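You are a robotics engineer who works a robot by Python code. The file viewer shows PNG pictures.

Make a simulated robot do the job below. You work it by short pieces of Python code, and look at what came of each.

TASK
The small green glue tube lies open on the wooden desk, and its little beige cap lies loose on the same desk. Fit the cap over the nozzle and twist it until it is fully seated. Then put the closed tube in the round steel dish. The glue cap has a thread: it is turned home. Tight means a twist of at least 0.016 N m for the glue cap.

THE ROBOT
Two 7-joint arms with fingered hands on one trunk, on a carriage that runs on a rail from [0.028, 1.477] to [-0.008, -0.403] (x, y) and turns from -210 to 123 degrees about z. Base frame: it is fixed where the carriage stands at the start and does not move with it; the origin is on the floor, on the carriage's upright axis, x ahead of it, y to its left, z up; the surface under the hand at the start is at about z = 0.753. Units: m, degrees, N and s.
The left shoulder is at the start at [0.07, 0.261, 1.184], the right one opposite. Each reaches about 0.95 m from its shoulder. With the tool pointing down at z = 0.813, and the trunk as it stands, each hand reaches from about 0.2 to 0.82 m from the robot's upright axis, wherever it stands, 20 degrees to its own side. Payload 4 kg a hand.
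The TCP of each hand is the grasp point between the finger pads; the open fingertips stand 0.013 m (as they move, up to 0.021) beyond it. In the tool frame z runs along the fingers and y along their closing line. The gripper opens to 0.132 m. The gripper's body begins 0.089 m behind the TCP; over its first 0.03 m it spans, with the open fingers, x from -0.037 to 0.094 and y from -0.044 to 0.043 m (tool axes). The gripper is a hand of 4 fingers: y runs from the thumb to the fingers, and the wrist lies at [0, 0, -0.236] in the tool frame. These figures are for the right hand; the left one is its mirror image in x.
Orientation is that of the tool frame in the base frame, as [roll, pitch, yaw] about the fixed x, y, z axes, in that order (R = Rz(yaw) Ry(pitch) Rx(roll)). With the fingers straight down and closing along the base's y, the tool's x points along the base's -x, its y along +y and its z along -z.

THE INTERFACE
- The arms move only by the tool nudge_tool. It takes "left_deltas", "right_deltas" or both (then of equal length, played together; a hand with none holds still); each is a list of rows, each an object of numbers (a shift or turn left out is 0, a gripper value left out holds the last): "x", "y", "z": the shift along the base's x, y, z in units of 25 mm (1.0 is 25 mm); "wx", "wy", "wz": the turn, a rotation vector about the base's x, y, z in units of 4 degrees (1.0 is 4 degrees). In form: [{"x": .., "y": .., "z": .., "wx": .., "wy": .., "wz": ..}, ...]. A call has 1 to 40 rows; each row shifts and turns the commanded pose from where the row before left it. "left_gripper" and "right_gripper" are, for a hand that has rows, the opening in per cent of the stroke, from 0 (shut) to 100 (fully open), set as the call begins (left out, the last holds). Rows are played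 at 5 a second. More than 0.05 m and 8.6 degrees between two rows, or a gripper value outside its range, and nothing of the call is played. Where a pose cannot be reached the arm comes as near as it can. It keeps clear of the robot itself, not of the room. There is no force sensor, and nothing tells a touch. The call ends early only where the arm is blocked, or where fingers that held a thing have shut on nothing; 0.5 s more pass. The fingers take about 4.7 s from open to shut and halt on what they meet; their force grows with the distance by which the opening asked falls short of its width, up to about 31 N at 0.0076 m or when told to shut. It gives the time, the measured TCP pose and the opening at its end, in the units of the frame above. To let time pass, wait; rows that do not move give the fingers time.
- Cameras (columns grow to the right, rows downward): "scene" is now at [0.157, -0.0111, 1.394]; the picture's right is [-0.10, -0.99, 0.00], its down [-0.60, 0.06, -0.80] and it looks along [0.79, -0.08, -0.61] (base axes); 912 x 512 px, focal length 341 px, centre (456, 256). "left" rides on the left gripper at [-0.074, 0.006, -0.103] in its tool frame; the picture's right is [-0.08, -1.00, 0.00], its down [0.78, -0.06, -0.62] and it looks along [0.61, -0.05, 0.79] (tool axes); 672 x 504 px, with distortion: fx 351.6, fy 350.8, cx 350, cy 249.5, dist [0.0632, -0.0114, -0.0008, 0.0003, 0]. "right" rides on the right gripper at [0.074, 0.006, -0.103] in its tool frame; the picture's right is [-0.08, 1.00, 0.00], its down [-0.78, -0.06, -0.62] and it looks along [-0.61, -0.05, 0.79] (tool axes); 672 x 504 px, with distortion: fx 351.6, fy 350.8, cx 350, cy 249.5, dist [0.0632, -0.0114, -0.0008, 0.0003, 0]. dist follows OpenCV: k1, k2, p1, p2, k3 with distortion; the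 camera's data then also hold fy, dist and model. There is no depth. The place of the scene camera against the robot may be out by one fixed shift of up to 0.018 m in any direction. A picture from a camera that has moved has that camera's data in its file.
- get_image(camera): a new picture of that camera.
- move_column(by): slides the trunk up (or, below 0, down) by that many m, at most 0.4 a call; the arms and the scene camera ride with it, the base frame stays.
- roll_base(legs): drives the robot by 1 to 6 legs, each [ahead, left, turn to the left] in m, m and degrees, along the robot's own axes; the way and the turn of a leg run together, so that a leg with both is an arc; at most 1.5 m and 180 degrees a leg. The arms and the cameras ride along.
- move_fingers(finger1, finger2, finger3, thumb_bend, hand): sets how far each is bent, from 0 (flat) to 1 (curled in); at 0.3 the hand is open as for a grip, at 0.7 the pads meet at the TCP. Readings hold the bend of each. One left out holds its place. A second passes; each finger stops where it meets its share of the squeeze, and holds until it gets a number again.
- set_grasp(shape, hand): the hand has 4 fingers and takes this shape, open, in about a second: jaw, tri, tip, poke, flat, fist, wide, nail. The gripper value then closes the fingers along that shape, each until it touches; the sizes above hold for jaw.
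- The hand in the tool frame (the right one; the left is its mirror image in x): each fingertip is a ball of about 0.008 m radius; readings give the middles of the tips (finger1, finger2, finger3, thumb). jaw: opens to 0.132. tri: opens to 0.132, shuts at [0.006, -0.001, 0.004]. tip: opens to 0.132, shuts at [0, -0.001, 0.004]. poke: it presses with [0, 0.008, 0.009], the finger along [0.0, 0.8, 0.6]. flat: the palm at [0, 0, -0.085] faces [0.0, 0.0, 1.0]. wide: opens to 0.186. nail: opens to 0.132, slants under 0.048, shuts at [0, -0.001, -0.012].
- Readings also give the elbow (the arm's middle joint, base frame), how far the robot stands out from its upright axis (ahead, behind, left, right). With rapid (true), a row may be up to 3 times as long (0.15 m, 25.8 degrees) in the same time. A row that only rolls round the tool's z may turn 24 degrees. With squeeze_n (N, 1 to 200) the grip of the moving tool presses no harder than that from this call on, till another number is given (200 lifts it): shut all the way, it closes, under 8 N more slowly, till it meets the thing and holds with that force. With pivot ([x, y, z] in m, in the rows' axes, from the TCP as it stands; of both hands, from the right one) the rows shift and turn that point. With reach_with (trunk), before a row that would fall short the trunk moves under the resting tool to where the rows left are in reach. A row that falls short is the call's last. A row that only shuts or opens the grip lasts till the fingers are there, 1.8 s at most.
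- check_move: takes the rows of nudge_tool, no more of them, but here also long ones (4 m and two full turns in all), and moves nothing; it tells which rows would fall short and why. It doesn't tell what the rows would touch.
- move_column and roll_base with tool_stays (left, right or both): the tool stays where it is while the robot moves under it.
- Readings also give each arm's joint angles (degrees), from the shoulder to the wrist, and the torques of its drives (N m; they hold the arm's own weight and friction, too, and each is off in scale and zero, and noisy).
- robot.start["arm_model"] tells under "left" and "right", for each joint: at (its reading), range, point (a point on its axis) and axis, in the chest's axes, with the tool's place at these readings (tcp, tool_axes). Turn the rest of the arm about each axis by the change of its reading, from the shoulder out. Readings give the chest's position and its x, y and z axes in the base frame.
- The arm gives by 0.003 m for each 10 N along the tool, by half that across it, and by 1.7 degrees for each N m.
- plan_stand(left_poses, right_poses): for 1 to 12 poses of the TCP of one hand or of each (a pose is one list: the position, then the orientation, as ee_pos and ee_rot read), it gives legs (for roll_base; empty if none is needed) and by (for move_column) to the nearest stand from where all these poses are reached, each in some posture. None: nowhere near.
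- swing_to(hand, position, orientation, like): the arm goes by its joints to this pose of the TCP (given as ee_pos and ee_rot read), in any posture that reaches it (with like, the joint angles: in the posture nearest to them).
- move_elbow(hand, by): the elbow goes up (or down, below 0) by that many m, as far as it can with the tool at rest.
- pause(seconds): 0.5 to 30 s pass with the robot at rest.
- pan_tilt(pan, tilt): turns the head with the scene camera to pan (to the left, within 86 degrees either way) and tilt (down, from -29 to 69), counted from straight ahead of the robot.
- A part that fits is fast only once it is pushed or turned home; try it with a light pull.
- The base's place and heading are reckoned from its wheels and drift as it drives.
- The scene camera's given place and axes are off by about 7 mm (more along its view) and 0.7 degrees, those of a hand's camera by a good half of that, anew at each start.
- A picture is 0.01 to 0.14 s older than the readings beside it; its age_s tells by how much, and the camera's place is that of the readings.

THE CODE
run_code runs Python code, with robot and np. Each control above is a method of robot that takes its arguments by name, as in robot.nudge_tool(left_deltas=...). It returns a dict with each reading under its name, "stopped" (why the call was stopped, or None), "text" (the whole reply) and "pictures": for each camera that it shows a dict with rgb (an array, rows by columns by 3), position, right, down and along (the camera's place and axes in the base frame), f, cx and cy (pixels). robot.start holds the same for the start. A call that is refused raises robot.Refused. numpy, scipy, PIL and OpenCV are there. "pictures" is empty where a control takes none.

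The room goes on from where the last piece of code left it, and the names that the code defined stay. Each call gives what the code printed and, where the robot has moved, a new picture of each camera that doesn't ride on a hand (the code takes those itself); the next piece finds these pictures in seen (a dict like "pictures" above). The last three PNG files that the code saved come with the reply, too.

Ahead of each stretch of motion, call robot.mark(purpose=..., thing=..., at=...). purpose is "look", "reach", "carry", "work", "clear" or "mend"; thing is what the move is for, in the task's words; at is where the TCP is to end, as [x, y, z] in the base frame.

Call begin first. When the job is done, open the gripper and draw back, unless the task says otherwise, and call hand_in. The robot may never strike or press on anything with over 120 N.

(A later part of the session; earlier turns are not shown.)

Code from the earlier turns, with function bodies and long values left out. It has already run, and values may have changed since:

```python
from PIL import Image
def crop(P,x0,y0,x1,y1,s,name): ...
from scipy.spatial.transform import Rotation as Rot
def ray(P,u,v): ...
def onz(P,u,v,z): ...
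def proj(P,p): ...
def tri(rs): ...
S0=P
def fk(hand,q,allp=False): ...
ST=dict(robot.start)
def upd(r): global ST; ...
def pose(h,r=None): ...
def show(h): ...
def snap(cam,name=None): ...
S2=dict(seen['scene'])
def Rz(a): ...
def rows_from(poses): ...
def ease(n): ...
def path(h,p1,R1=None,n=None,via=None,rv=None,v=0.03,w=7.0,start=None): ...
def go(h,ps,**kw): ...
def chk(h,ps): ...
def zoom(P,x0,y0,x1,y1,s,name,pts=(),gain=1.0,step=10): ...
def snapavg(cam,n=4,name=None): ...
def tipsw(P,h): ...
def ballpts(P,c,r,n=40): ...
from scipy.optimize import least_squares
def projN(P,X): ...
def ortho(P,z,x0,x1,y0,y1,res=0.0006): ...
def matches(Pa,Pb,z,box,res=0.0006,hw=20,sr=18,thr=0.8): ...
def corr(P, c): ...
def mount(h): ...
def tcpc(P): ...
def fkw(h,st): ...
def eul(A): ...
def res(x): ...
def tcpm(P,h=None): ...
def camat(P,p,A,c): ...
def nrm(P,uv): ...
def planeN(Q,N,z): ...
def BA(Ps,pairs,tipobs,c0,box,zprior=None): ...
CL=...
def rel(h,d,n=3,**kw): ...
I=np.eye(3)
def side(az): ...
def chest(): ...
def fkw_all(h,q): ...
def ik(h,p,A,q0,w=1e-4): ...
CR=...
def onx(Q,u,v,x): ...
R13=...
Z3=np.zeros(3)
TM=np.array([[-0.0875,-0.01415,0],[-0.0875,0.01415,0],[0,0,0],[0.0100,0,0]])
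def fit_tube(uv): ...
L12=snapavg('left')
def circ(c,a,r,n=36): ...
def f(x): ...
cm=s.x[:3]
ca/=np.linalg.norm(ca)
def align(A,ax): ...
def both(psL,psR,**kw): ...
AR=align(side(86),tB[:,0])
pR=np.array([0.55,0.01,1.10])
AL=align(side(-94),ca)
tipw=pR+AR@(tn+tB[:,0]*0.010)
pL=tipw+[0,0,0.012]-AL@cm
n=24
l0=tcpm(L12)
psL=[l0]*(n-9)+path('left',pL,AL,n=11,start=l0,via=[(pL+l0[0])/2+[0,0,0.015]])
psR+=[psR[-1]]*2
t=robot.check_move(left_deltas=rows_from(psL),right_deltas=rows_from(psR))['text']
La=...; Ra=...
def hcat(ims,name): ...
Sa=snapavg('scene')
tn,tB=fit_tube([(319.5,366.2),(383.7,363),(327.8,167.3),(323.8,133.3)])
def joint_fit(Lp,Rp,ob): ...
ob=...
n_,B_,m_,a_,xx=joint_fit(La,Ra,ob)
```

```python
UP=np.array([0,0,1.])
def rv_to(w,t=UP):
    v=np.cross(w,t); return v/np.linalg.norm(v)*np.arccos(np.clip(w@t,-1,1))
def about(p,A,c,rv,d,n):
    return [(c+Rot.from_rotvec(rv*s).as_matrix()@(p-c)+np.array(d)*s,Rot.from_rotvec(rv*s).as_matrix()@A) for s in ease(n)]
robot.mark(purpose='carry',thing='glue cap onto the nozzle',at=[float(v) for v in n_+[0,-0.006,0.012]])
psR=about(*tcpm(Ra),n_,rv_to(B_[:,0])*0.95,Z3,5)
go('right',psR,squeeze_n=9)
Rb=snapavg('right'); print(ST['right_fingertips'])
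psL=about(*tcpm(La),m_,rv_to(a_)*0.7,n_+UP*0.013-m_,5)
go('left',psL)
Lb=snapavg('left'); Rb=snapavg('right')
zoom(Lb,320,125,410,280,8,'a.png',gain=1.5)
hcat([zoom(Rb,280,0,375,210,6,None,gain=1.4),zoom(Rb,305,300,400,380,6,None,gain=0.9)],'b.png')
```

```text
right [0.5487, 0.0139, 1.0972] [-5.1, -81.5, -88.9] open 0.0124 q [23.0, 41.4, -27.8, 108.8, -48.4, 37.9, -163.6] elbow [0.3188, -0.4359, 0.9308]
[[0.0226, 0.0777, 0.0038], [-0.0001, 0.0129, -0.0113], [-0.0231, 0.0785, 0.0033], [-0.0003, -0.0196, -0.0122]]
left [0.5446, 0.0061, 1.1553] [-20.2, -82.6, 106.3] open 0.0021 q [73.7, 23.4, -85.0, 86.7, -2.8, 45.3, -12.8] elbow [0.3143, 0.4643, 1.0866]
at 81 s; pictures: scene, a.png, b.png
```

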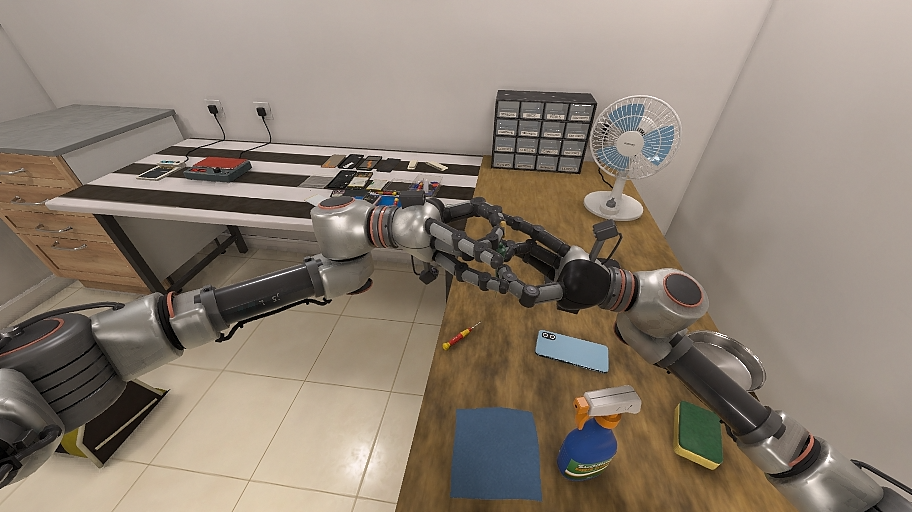

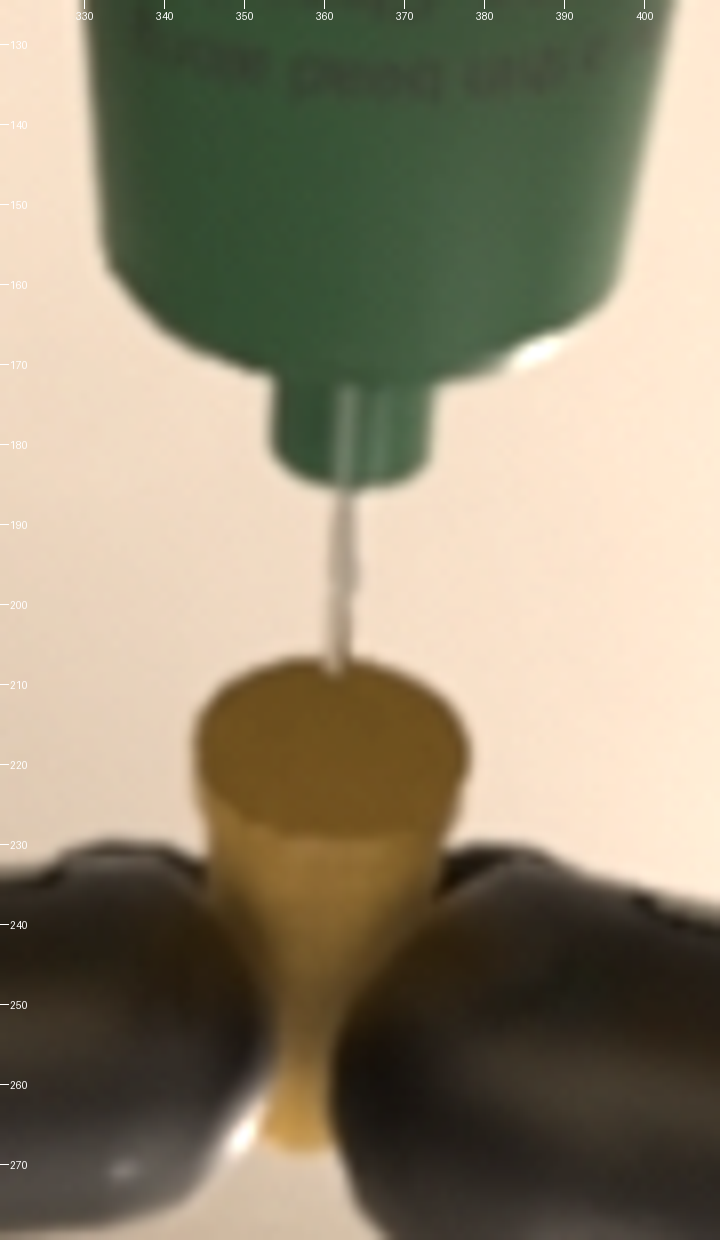

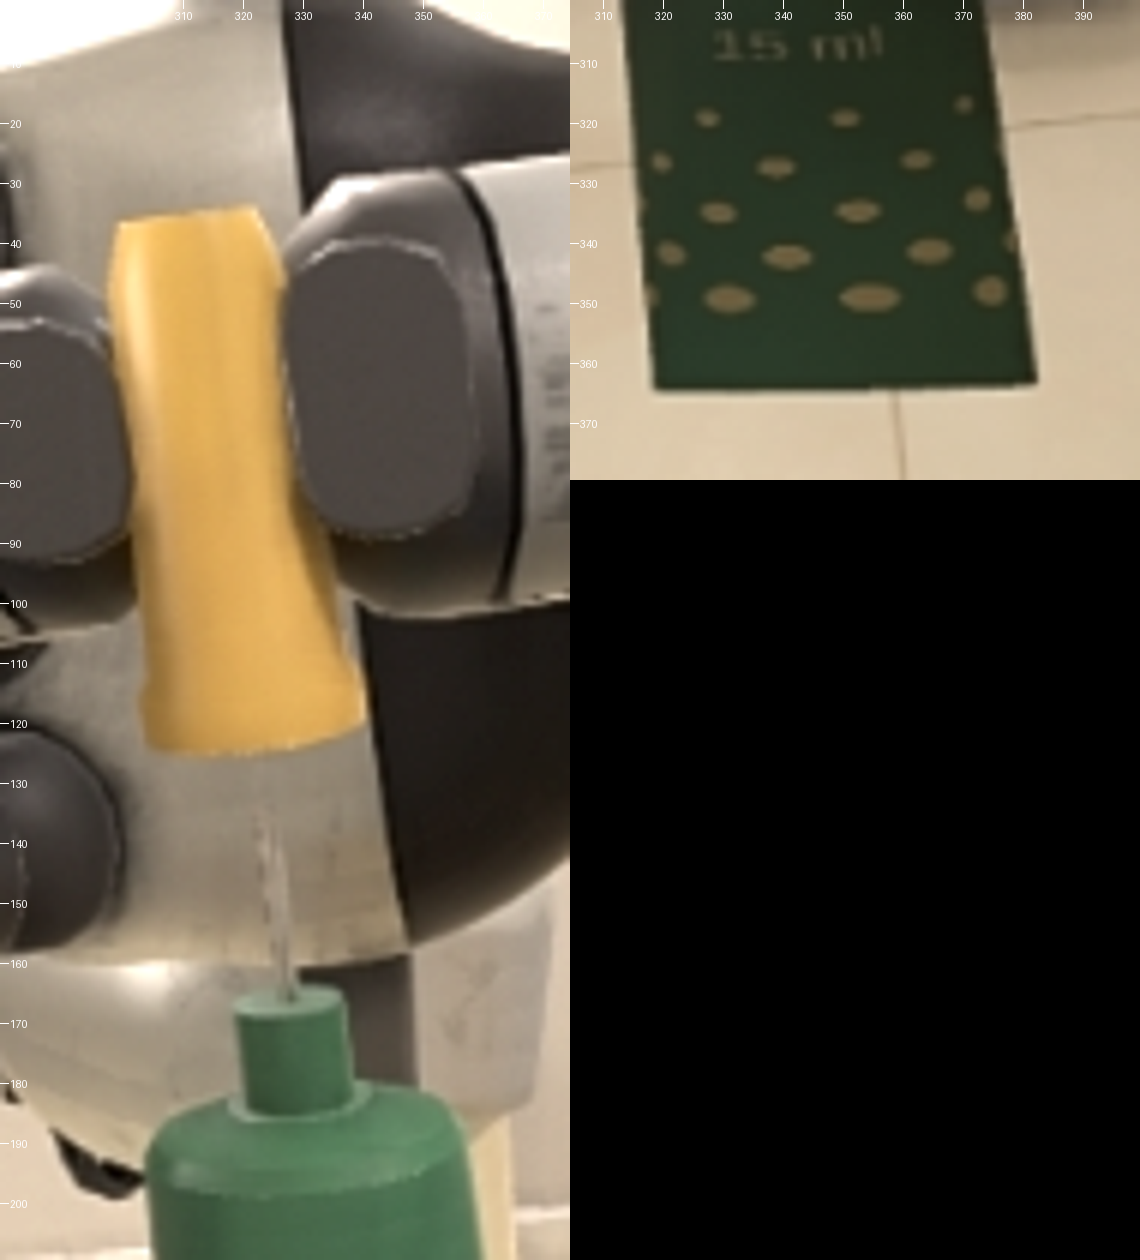

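```python
ob2=dict(Rtube=[(318.3,364.7),(382.7,363.6),(327.7,166.3),(323.9,132.8)],Ltip=(361.3,208.3),Lneck=(353.2,373.2,185.7),Rneck=(318.5,337.0),Lmouth=(343.5,378.3,206.4,229.2),Ltop=(357.7,268.6),Rmouth=(303.2,340.4,125.7),Raxis=(312.3,48))
n_,B_,m_,a_,xx2=joint_fit(Lb,Rb,ob2)
Sb=snapavg('scene'); print(projN(Sb,[m_,m_+a_*.0213,n_,n_-B_[:,0]*.0875-B_[:,1]*.014]))
zoom(Sb,460,185,560,305,9,'c.png',gain=1.3)
print('cap top in R',projN(camat(Rb,*tcpm(Rb),CR),[m_+a_*.0213]))
c,Cx=chest(); _,_,pts,axs=fk('right',ST['right_joint angles'],True); print('wrist',c+Cx@pts[5],'axis6',Cx@axs[5],'fore',c+Cx@pts[4])
print('bottle head end',onz(Sb,634,392,.96),onz(S0,553,364,.96),onz(S2,378,361,.96))
```

```text
[  30.3654   -3.1364    2.6453  -45.08   -161.8108  -14.3335  -13.3959
   -1.6786   -7.8073  -37.0963  132.755    -0.1203    0.5296    0.0245
    2.8993    5.5621]
[-0.5  0.   0.6  0.1 -0.4 -0.4 -0.5  1.   0.9 -0.9  0.6  0.5  1.4 -0.3
 -0.9 -1.4 -0.1 -0.8  0.2 -0.5  0.4  0.7  0.7 -0.5  0.3 -0.1  0.5  0.
 -0.7 -1.5]
neck [0.5468 0.0118 1.1283] axis [0.0034 0.0134 0.9999] tip [0.5469 0.0119 1.1383] 
mouth [0.5468 0.0126 1.1416] axis [-0.008  -0.011   0.9999] mouth in tube frame [ 0.0133 -0.0002  0.0006]
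[[502.989  231.2807]
 [504.5222 217.7471]
 [502.7437 239.3991]
 [497.4029 292.8981]]
cap top in R [[311.0309  35.7587]]
wrist [ 0.5335 -0.2198  1.0628] axis6 [-0.2774 -0.1238  0.9528] fore [ 0.4068 -0.3718  0.9381]
bottle head end [ 0.4451 -0.1843  0.96  ] [ 0.4456 -0.1857  0.96  ] [ 0.4456 -0.1881  0.96  ]
at 81 s; pictures: c.png
```

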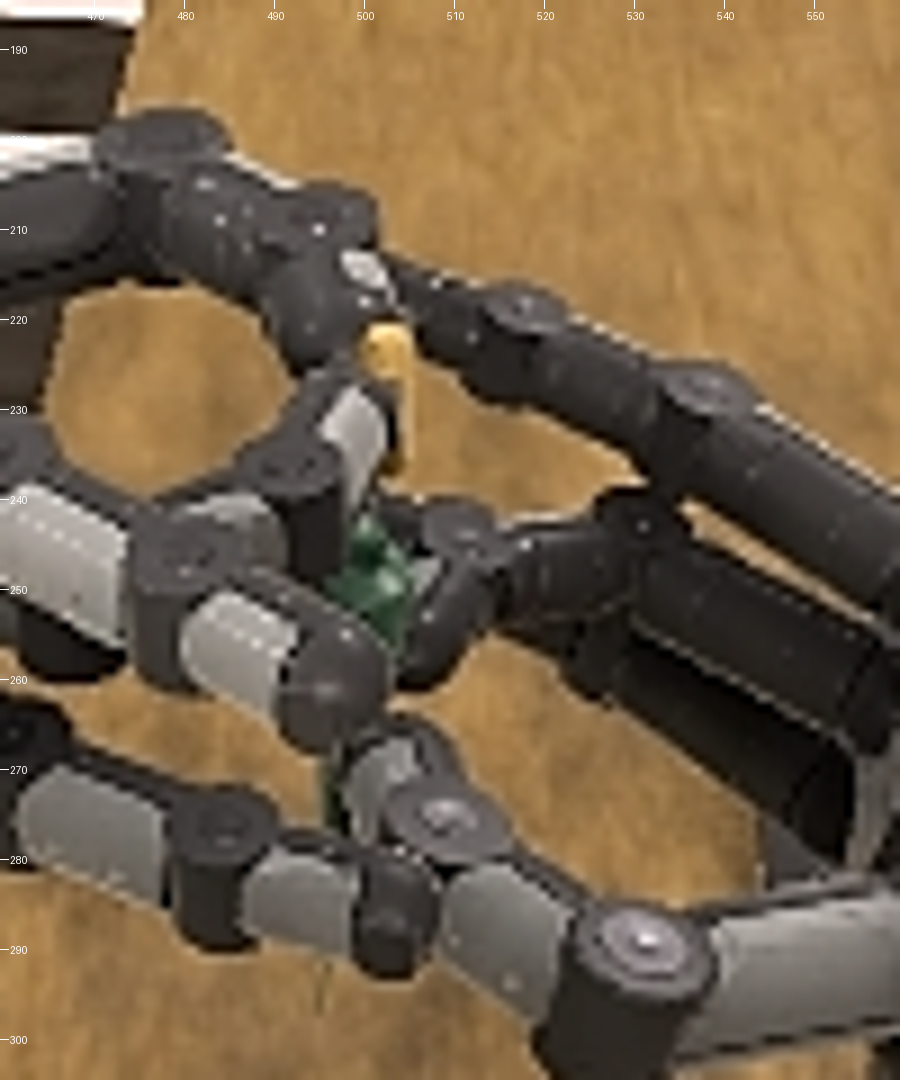

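```python
robot.mark(purpose='work',thing='fit the glue cap over the nozzle',at=[float(v) for v in tcpm(Lb)[0]+[0,-0.0007,-0.015]])
ps=path('left',[0.0001,-0.0007,-0.0148],I,n=8,start=(Z3,I),via=[[0.0001,-0.0007,-0.004]])
go('left',ps)
def look2(tag=''):
    Lp=snapavg('left'); Rp=snapavg('right')
    zoom(Lp,320,150,410,280,8,'a.png',gain=1.5)
    hcat([zoom(Rp,285,60,375,220,7,None,gain=1.4),zoom(Rp,305,300,400,380,6,None,gain=0.9)],'b.png')
    print(tcpm(Lp)[0],tcpm(Rp)[0],ST['left_joint torques'],ST['right_joint torques'],ST['left_opening'],ST['right_opening'])
    return Lp,Rp
print(Rb['st']['left_joint torques'],Rb['st']['right_joint torques'])
Lc,Rc=look2()
```

```text
left [0.5439, 0.0046, 1.142] [-20.2, -82.6, 106.3] open 0.0021 q [72.3, 23.2, -85.1, 86.2, -3.2, 45.7, -13.9] elbow [0.3099, 0.4622, 1.0784]
[23.21, 0.18, 8.89, 2.33, 0.46, 0.18, 0.07] [9.45, 7.37, 8.15, 5.65, 0.48, -0.19, -0.09]
[0.5435 0.0052 1.142 ] [0.5497 0.0135 1.0976] [23.18, 0.0, 8.62, 2.4, 0.34, 0.25, 0.19] [9.47, 6.96, 8.34, 6.07, 0.52, -0.16, -0.1] 0.0021 0.0124
at 83 s; pictures: scene, a.png, b.png
```

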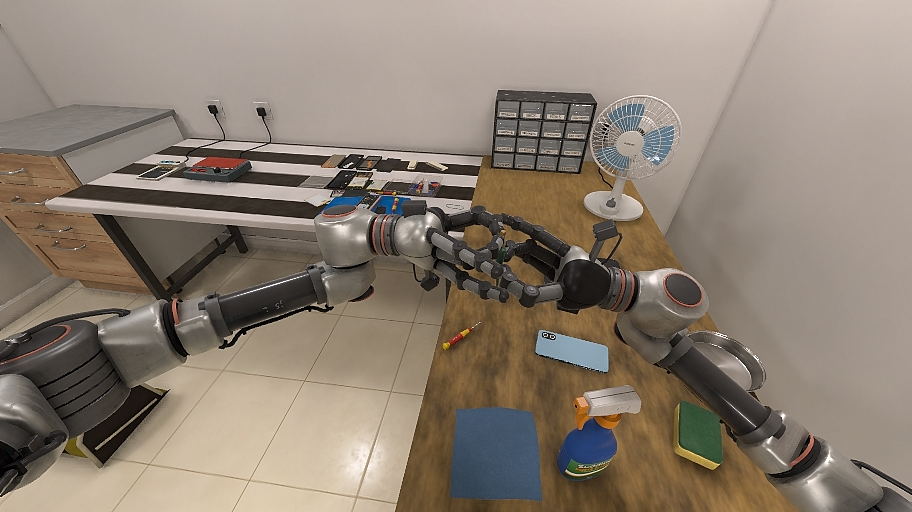

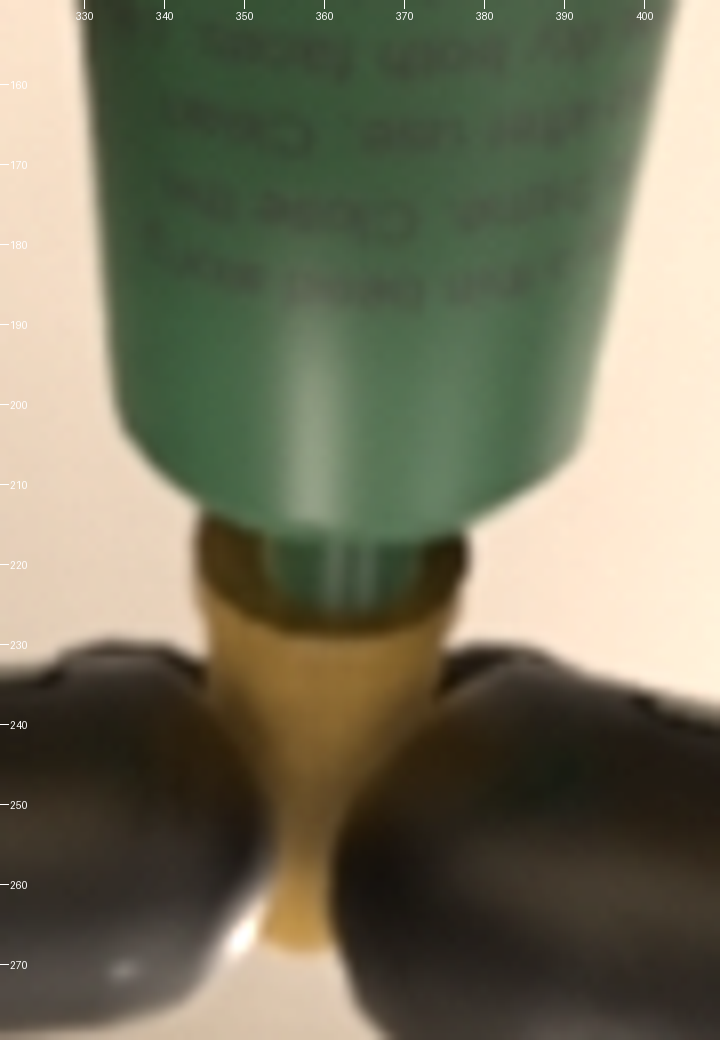

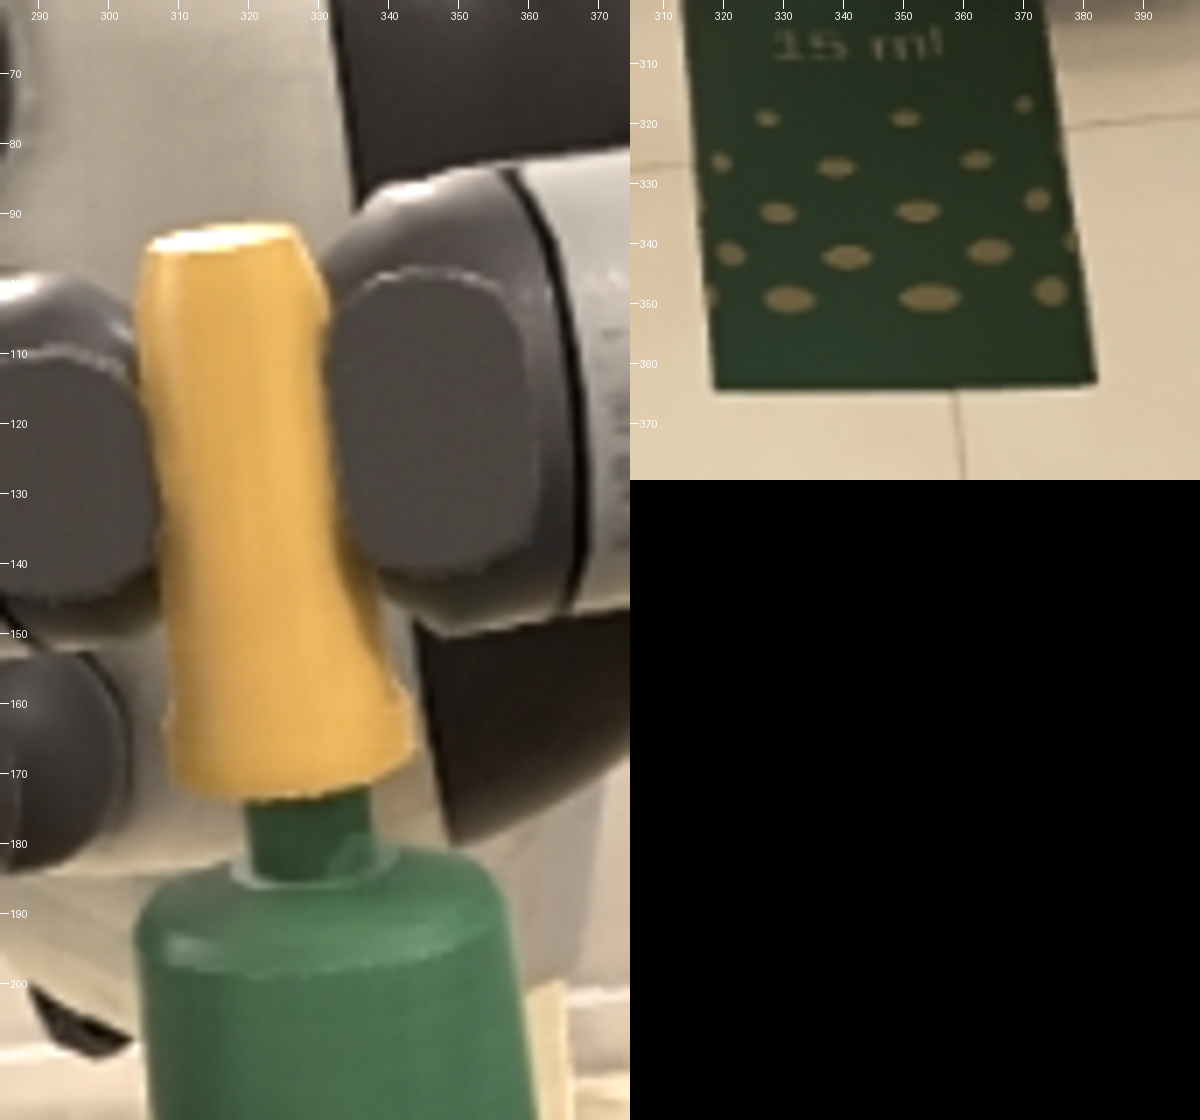

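```python
ps=path('left',[0.0006,0.0011,-0.0030],I,n=4,start=(Z3,I),via=[[0.0006,0.0011,-0.0008]])
go('left',ps)
Ld,Rd=look2()
```

```text
left [0.5445, 0.0061, 1.1422] [-20.4, -82.7, 106.5] open 0.0021 q [72.3, 23.2, -85.1, 86.0, -3.3, 45.9, -13.9] elbow [0.3054, 0.4621, 1.0783]
[0.5441 0.0064 1.1412] [0.5496 0.0134 1.0972] [22.58, -0.48, 7.59, 2.11, 0.11, 0.1, 0.02] [10.07, 6.49, 9.16, 7.01, 0.85, -0.25, -0.12] 0.0021 0.0123
at 84 s; pictures: scene, a.png, b.png
```

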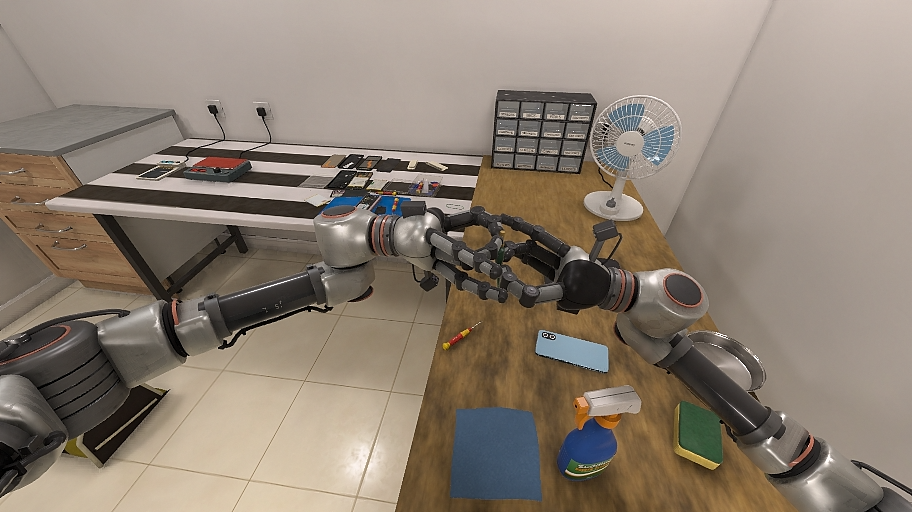

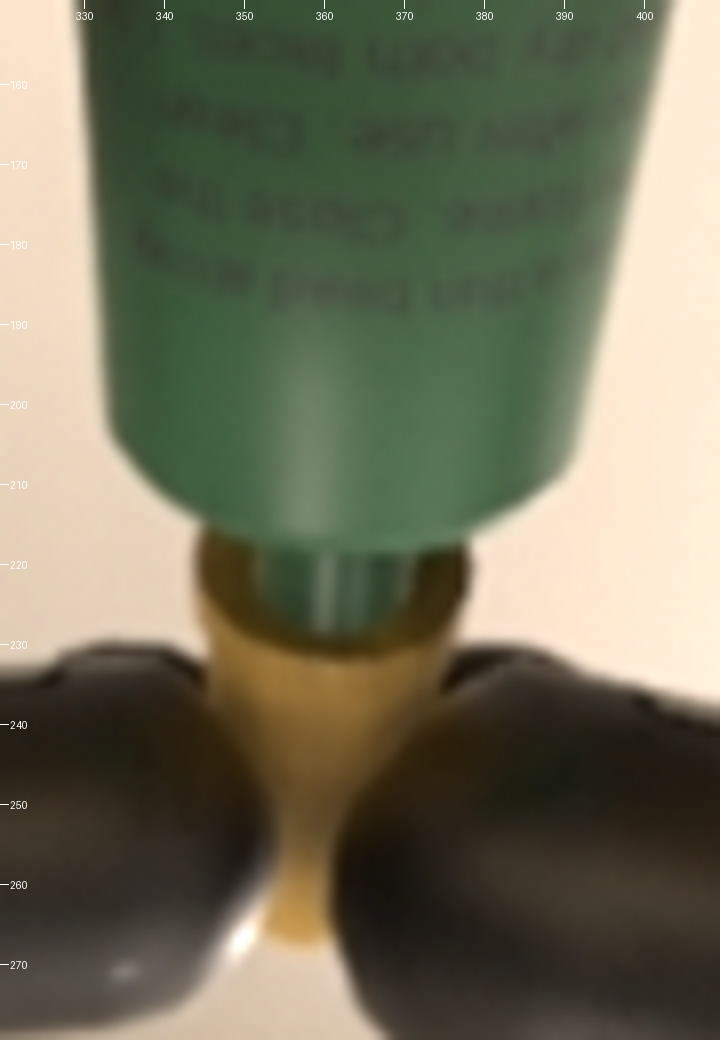

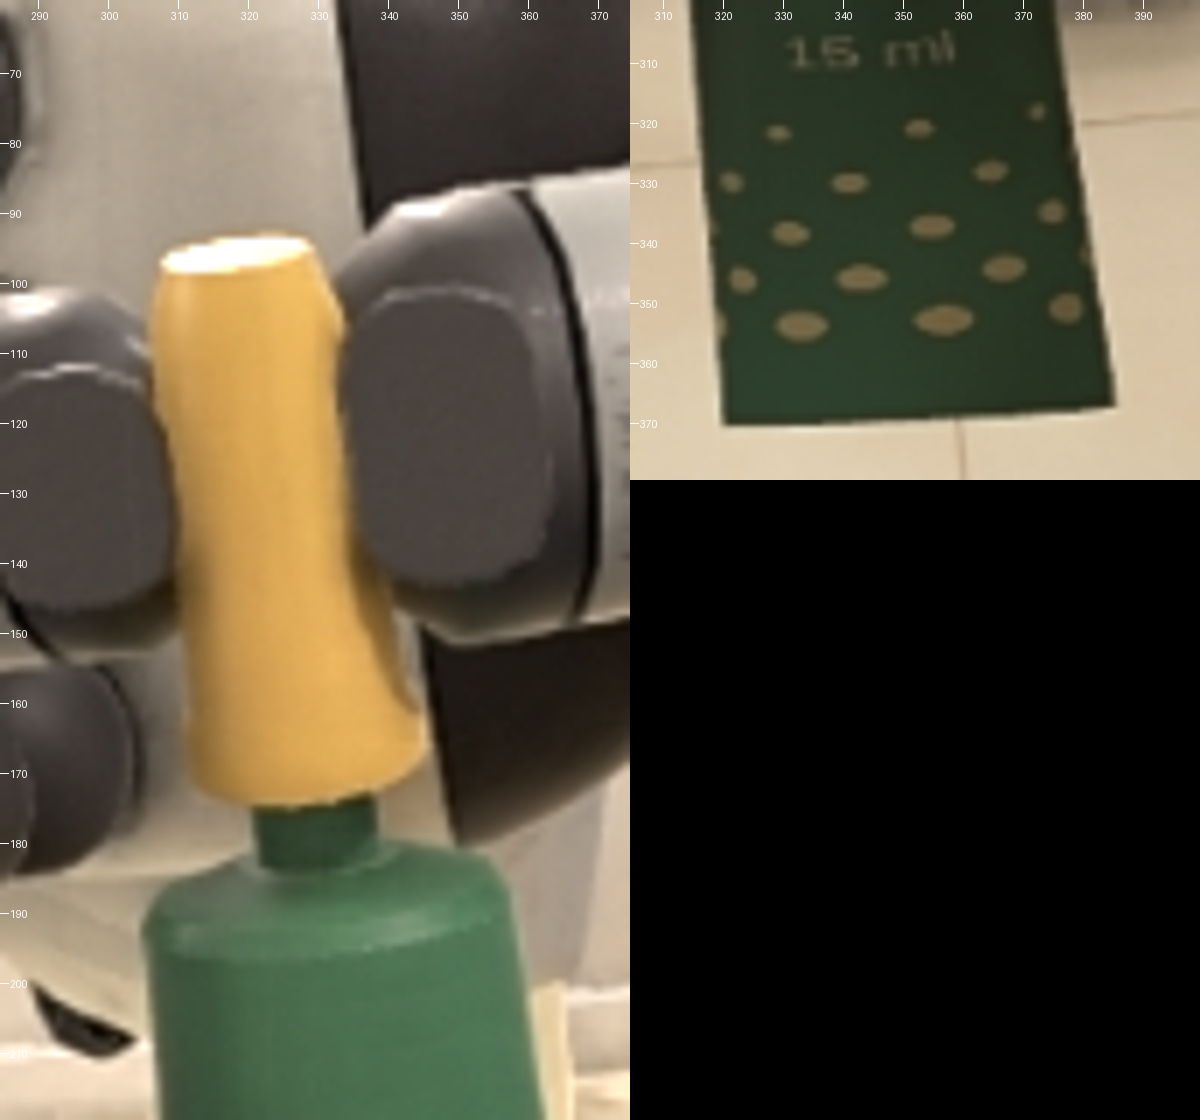

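```python
rel('left',[0,0,0.0036],n=3)
Le,Re=look2()
```

```text
left [0.5463, 0.0069, 1.1433] [-20.2, -82.7, 106.4] open 0.0021 q [72.5, 23.1, -85.1, 85.7, -3.2, 46.0, -13.8] elbow [0.3095, 0.4636, 1.0798]
[0.5457 0.0064 1.1429] [0.5497 0.0135 1.098 ] [23.53, -0.15, 9.11, 1.79, 0.6, 0.21, 0.08] [9.73, 7.64, 7.78, 5.86, 0.47, -0.14, -0.09] 0.0021 0.0122
at 85 s; pictures: scene, a.png, b.png
```

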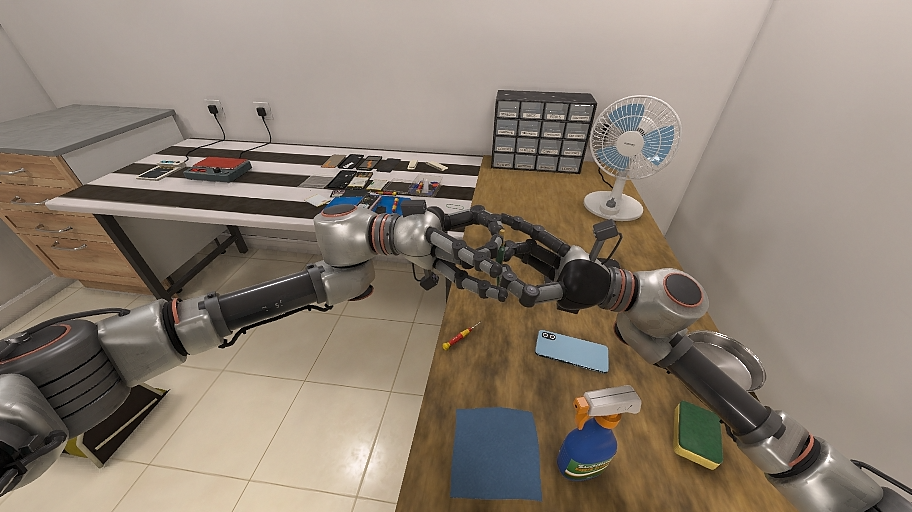

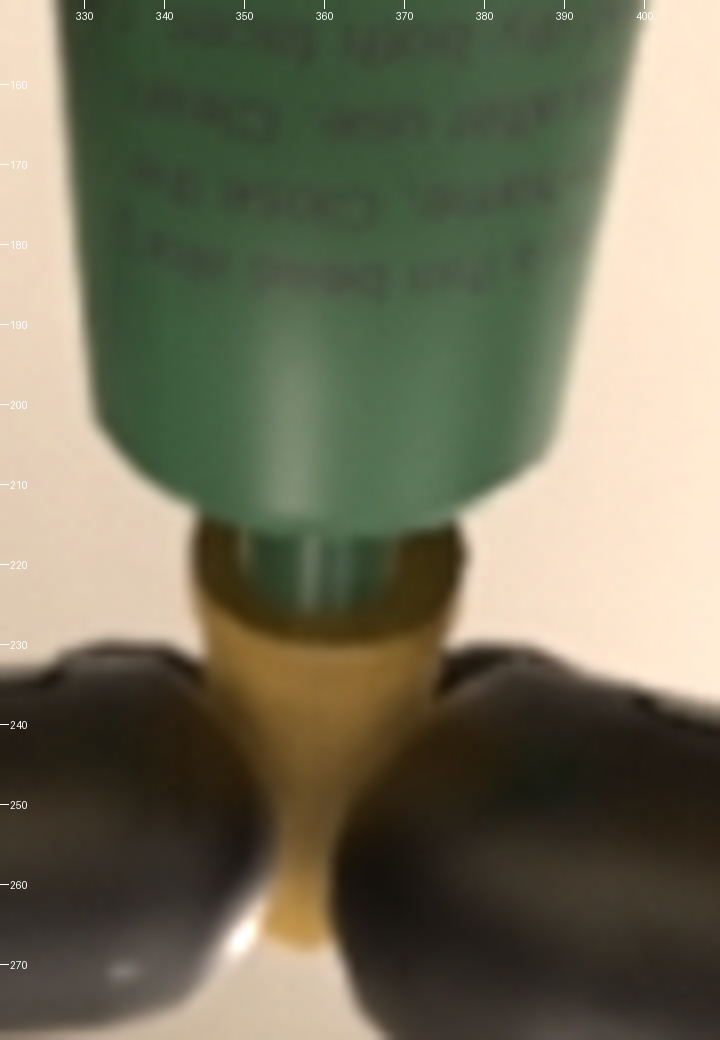

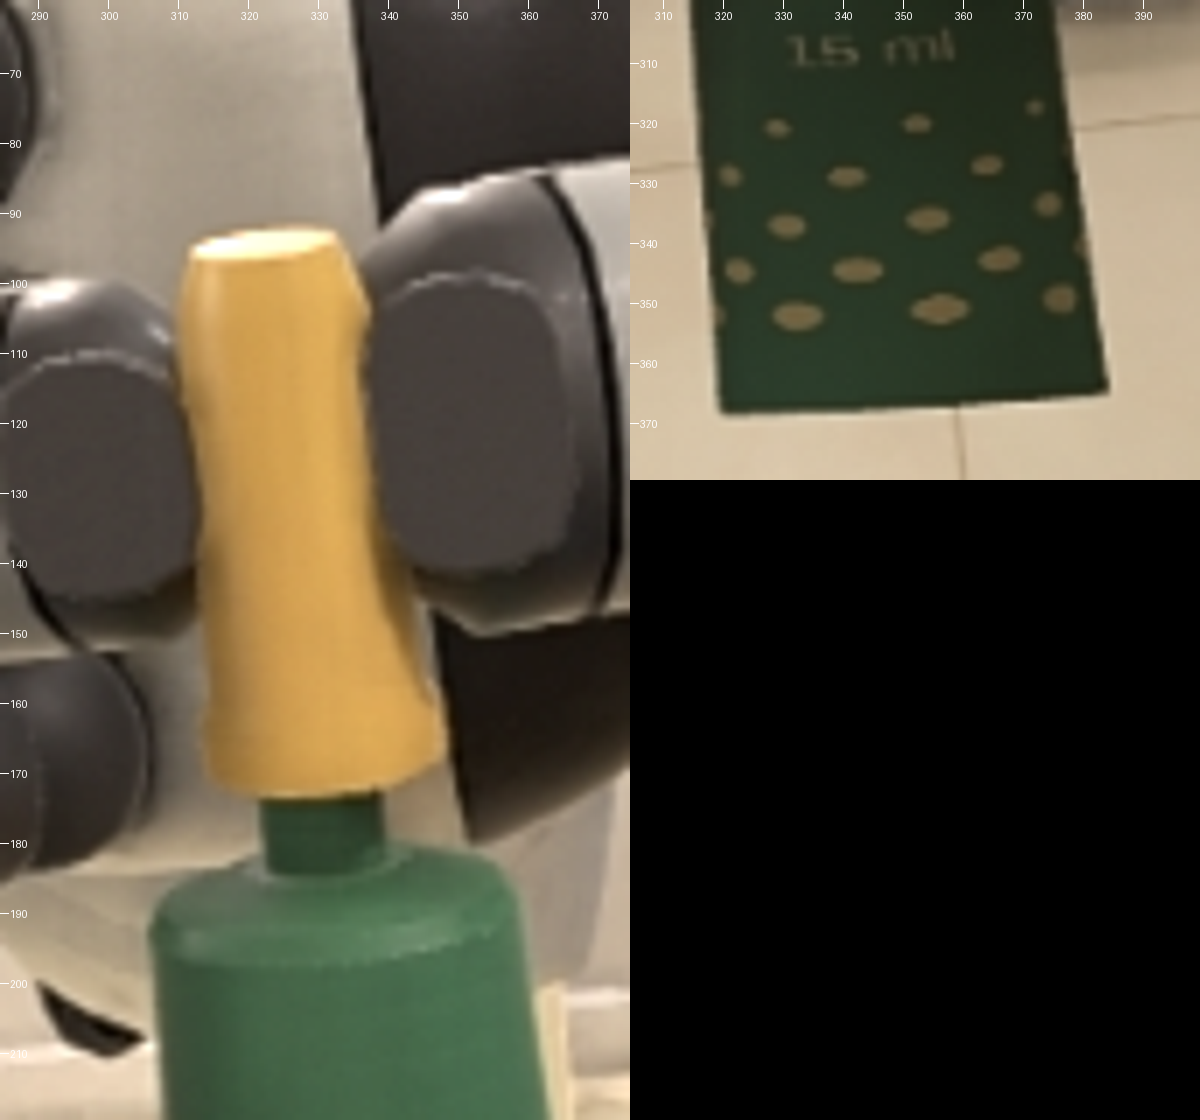

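```python
rel('left',[-0.0005,0.0009,0.0005],n=2)
Lf,Rf=look2()
```

```text
left [0.545, 0.0074, 1.1423] [-20.2, -82.6, 106.4] open 0.0021 q [72.4, 23.3, -85.1, 86.0, -3.3, 45.9, -13.7] elbow [0.3069, 0.4621, 1.0778]
[0.5448 0.0073 1.1421] [0.5497 0.0135 1.0979] [23.29, 0.29, 9.37, 2.39, 0.5, 0.26, 0.09] [9.25, 7.92, 8.22, 6.18, 0.5, -0.13, -0.1] 0.0021 0.0122
at 85 s; pictures: scene, a.png, b.png
```

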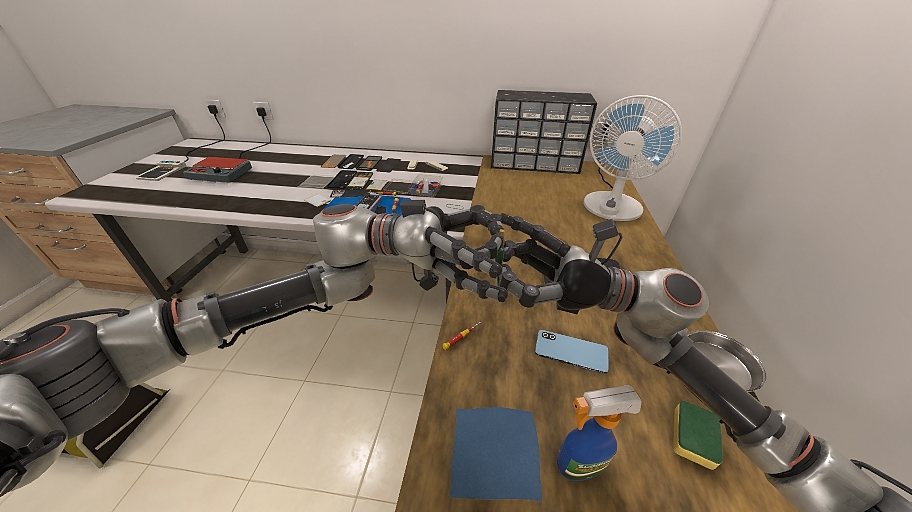

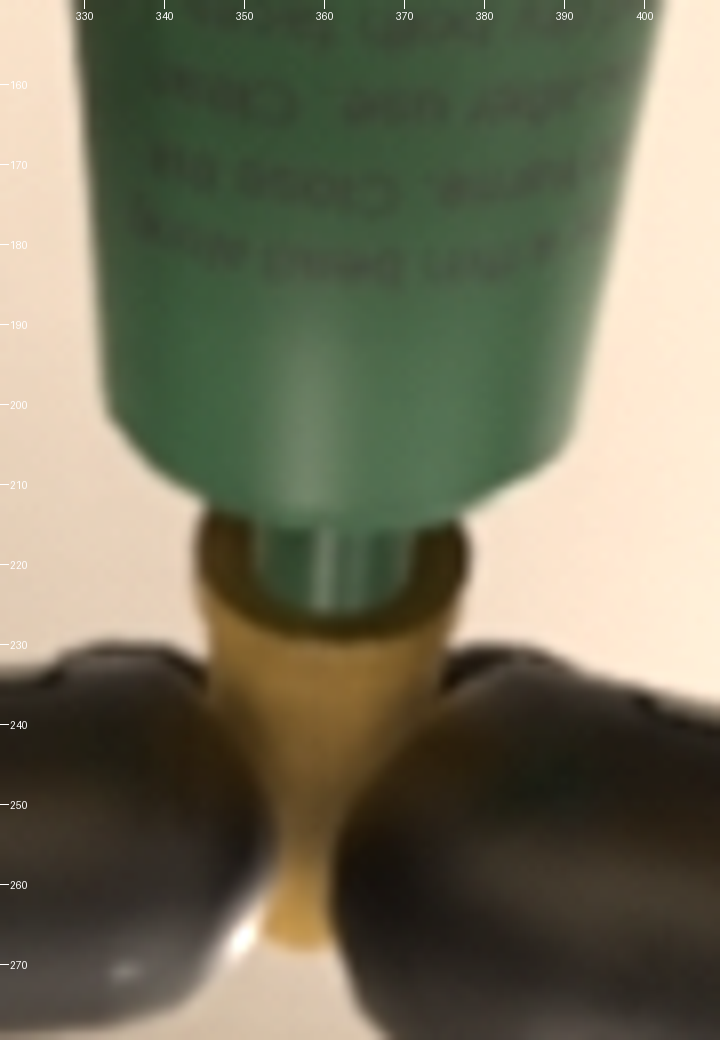

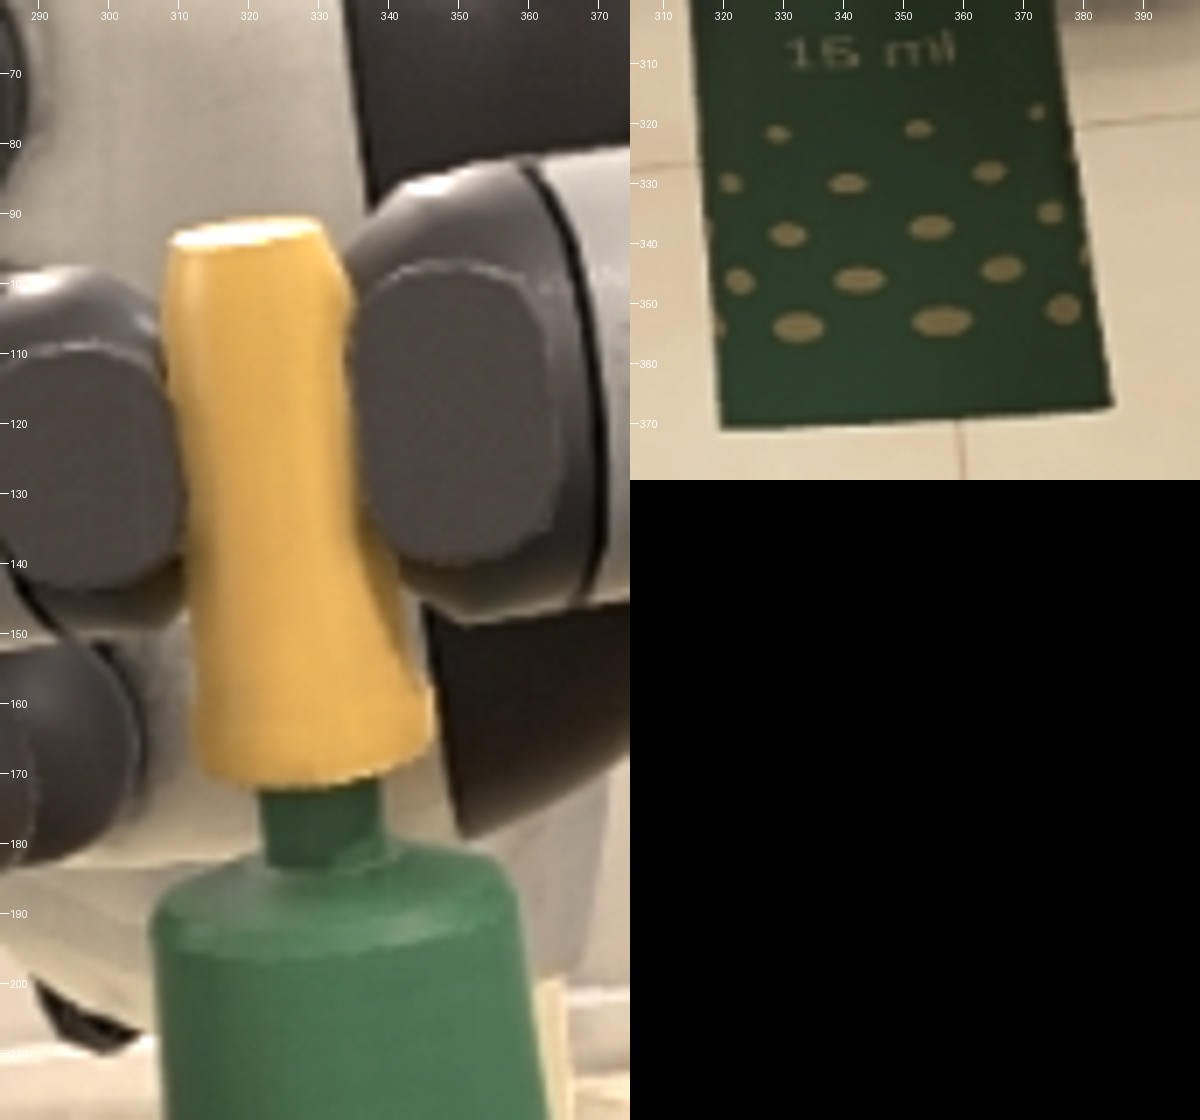

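```python
go('left',[(np.array(d)*1e-3,I) for d in ([0,0,0],[0,-0.8,0],[0,-1.6,0],[0,-1.6,1.1],[0,-1.6,2.2],[0,-1.0,2.2],[0,-0.4,2.2])])
Lg,Rg=look2()
```

```text
left [0.5446, 0.0062, 1.1472] [-20.1, -82.6, 106.3] open 0.0021 q [73.3, 23.4, -86.0, 86.4, -1.9, 45.6, -14.4] elbow [0.3116, 0.4647, 1.0843]
[0.545  0.0071 1.1469] [0.5499 0.0139 1.0982] [24.02, 0.06, 9.4, 2.52, 0.48, 0.34, 0.08] [9.6, 7.32, 8.31, 5.96, 0.44, -0.17, -0.09] 0.0021 0.0122
at 87 s; pictures: scene, a.png, b.png
```

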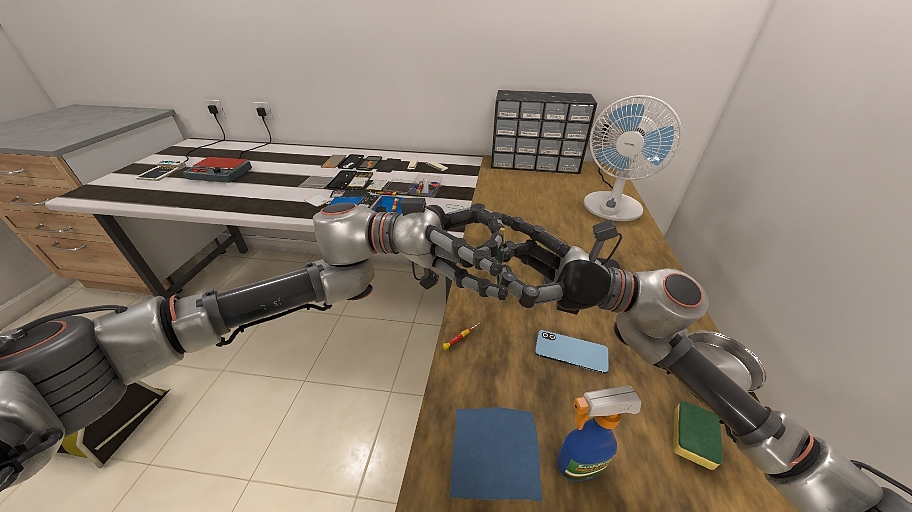

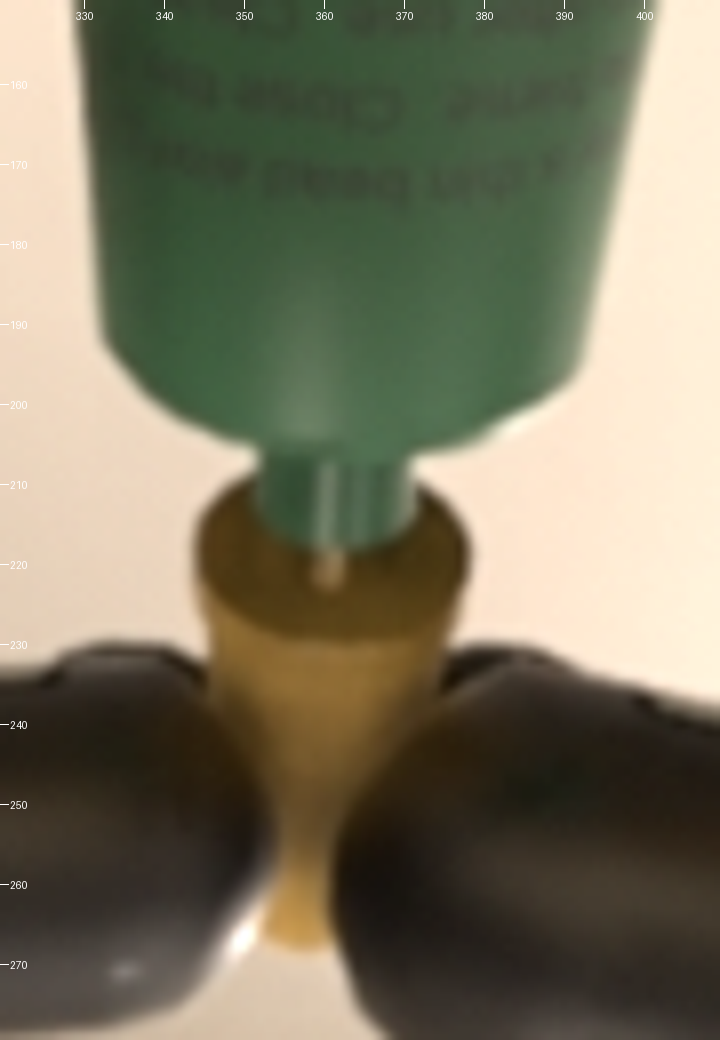

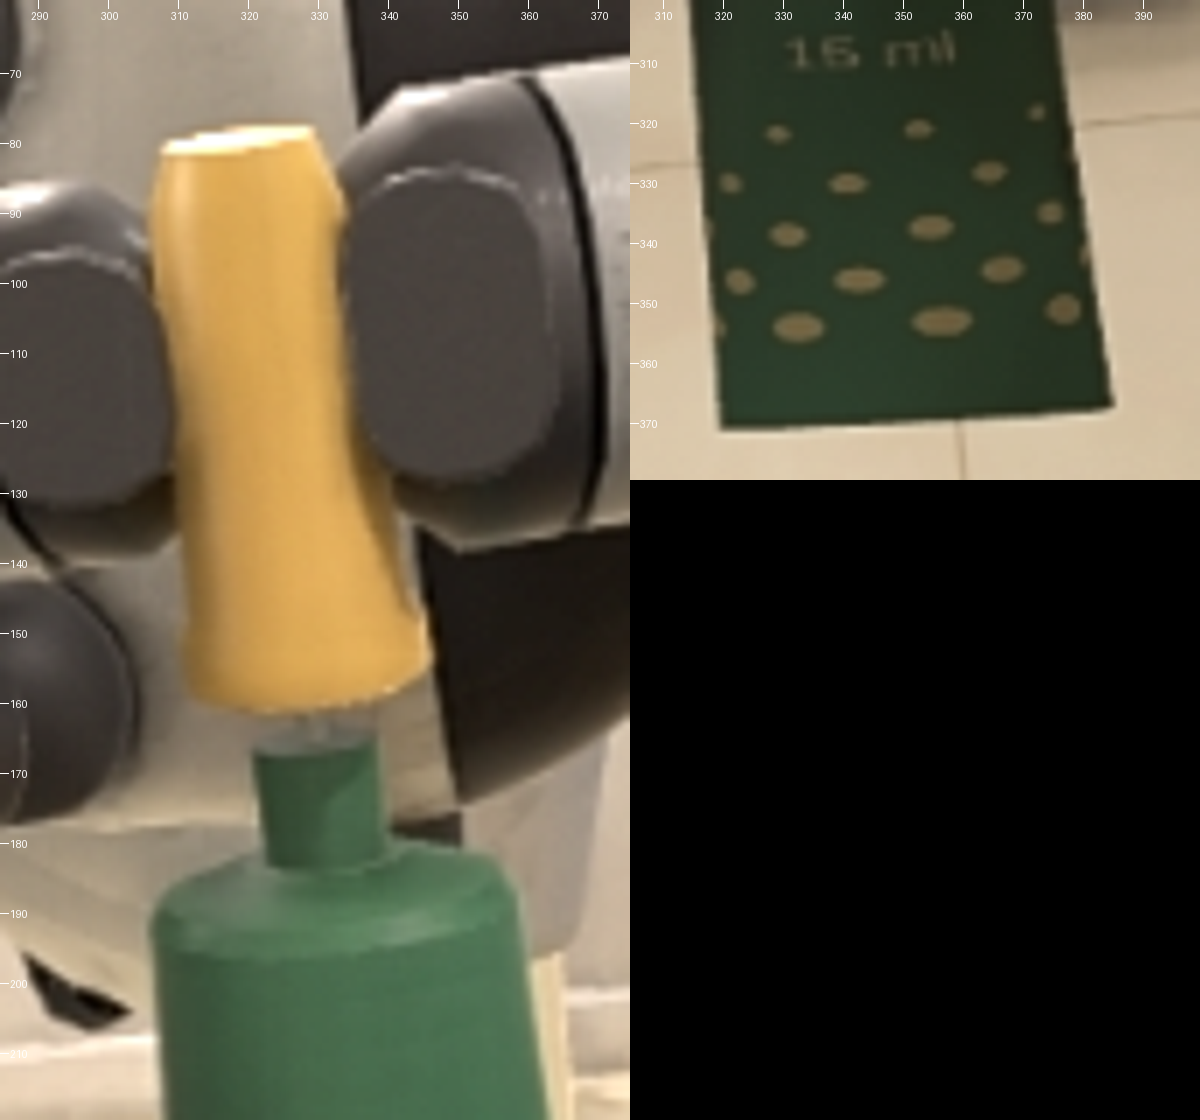

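```python
tn,tB=fit_tube([(319.5,371.3),(385.2,367.3),(329.3,165.0),(326.0,131.5)])
p,A=tcpm(Lg); m_=p+A@xx2[6:9]
go('left',about(p,A,m_,np.radians([-4.0,0,0]),[0,0.0018,-0.0005],4))
Lh,Rh=look2()
```

```text
neck top [ 0.0306 -0.0025  0.0031] rot [  0.5541 -11.6019  -0.7204] res [-0.3 -0.   0.3 -0.   0.2 -0.1 -0.2  0.2]
left [0.5445, 0.0101, 1.1453] [-12.2, -78.8, 98.4] open 0.0021 q [69.8, 23.0, -83.6, 86.4, -0.4, 46.4, -17.0] elbow [0.3065, 0.4611, 1.0637]
[0.544  0.0099 1.145 ] [0.5498 0.0139 1.0983] [22.89, -0.78, 8.67, 2.71, 0.47, 0.41, 0.13] [9.68, 7.31, 7.98, 6.17, 0.46, -0.22, -0.13] 0.0021 0.0122
at 88 s; pictures: scene, a.png, b.png
```

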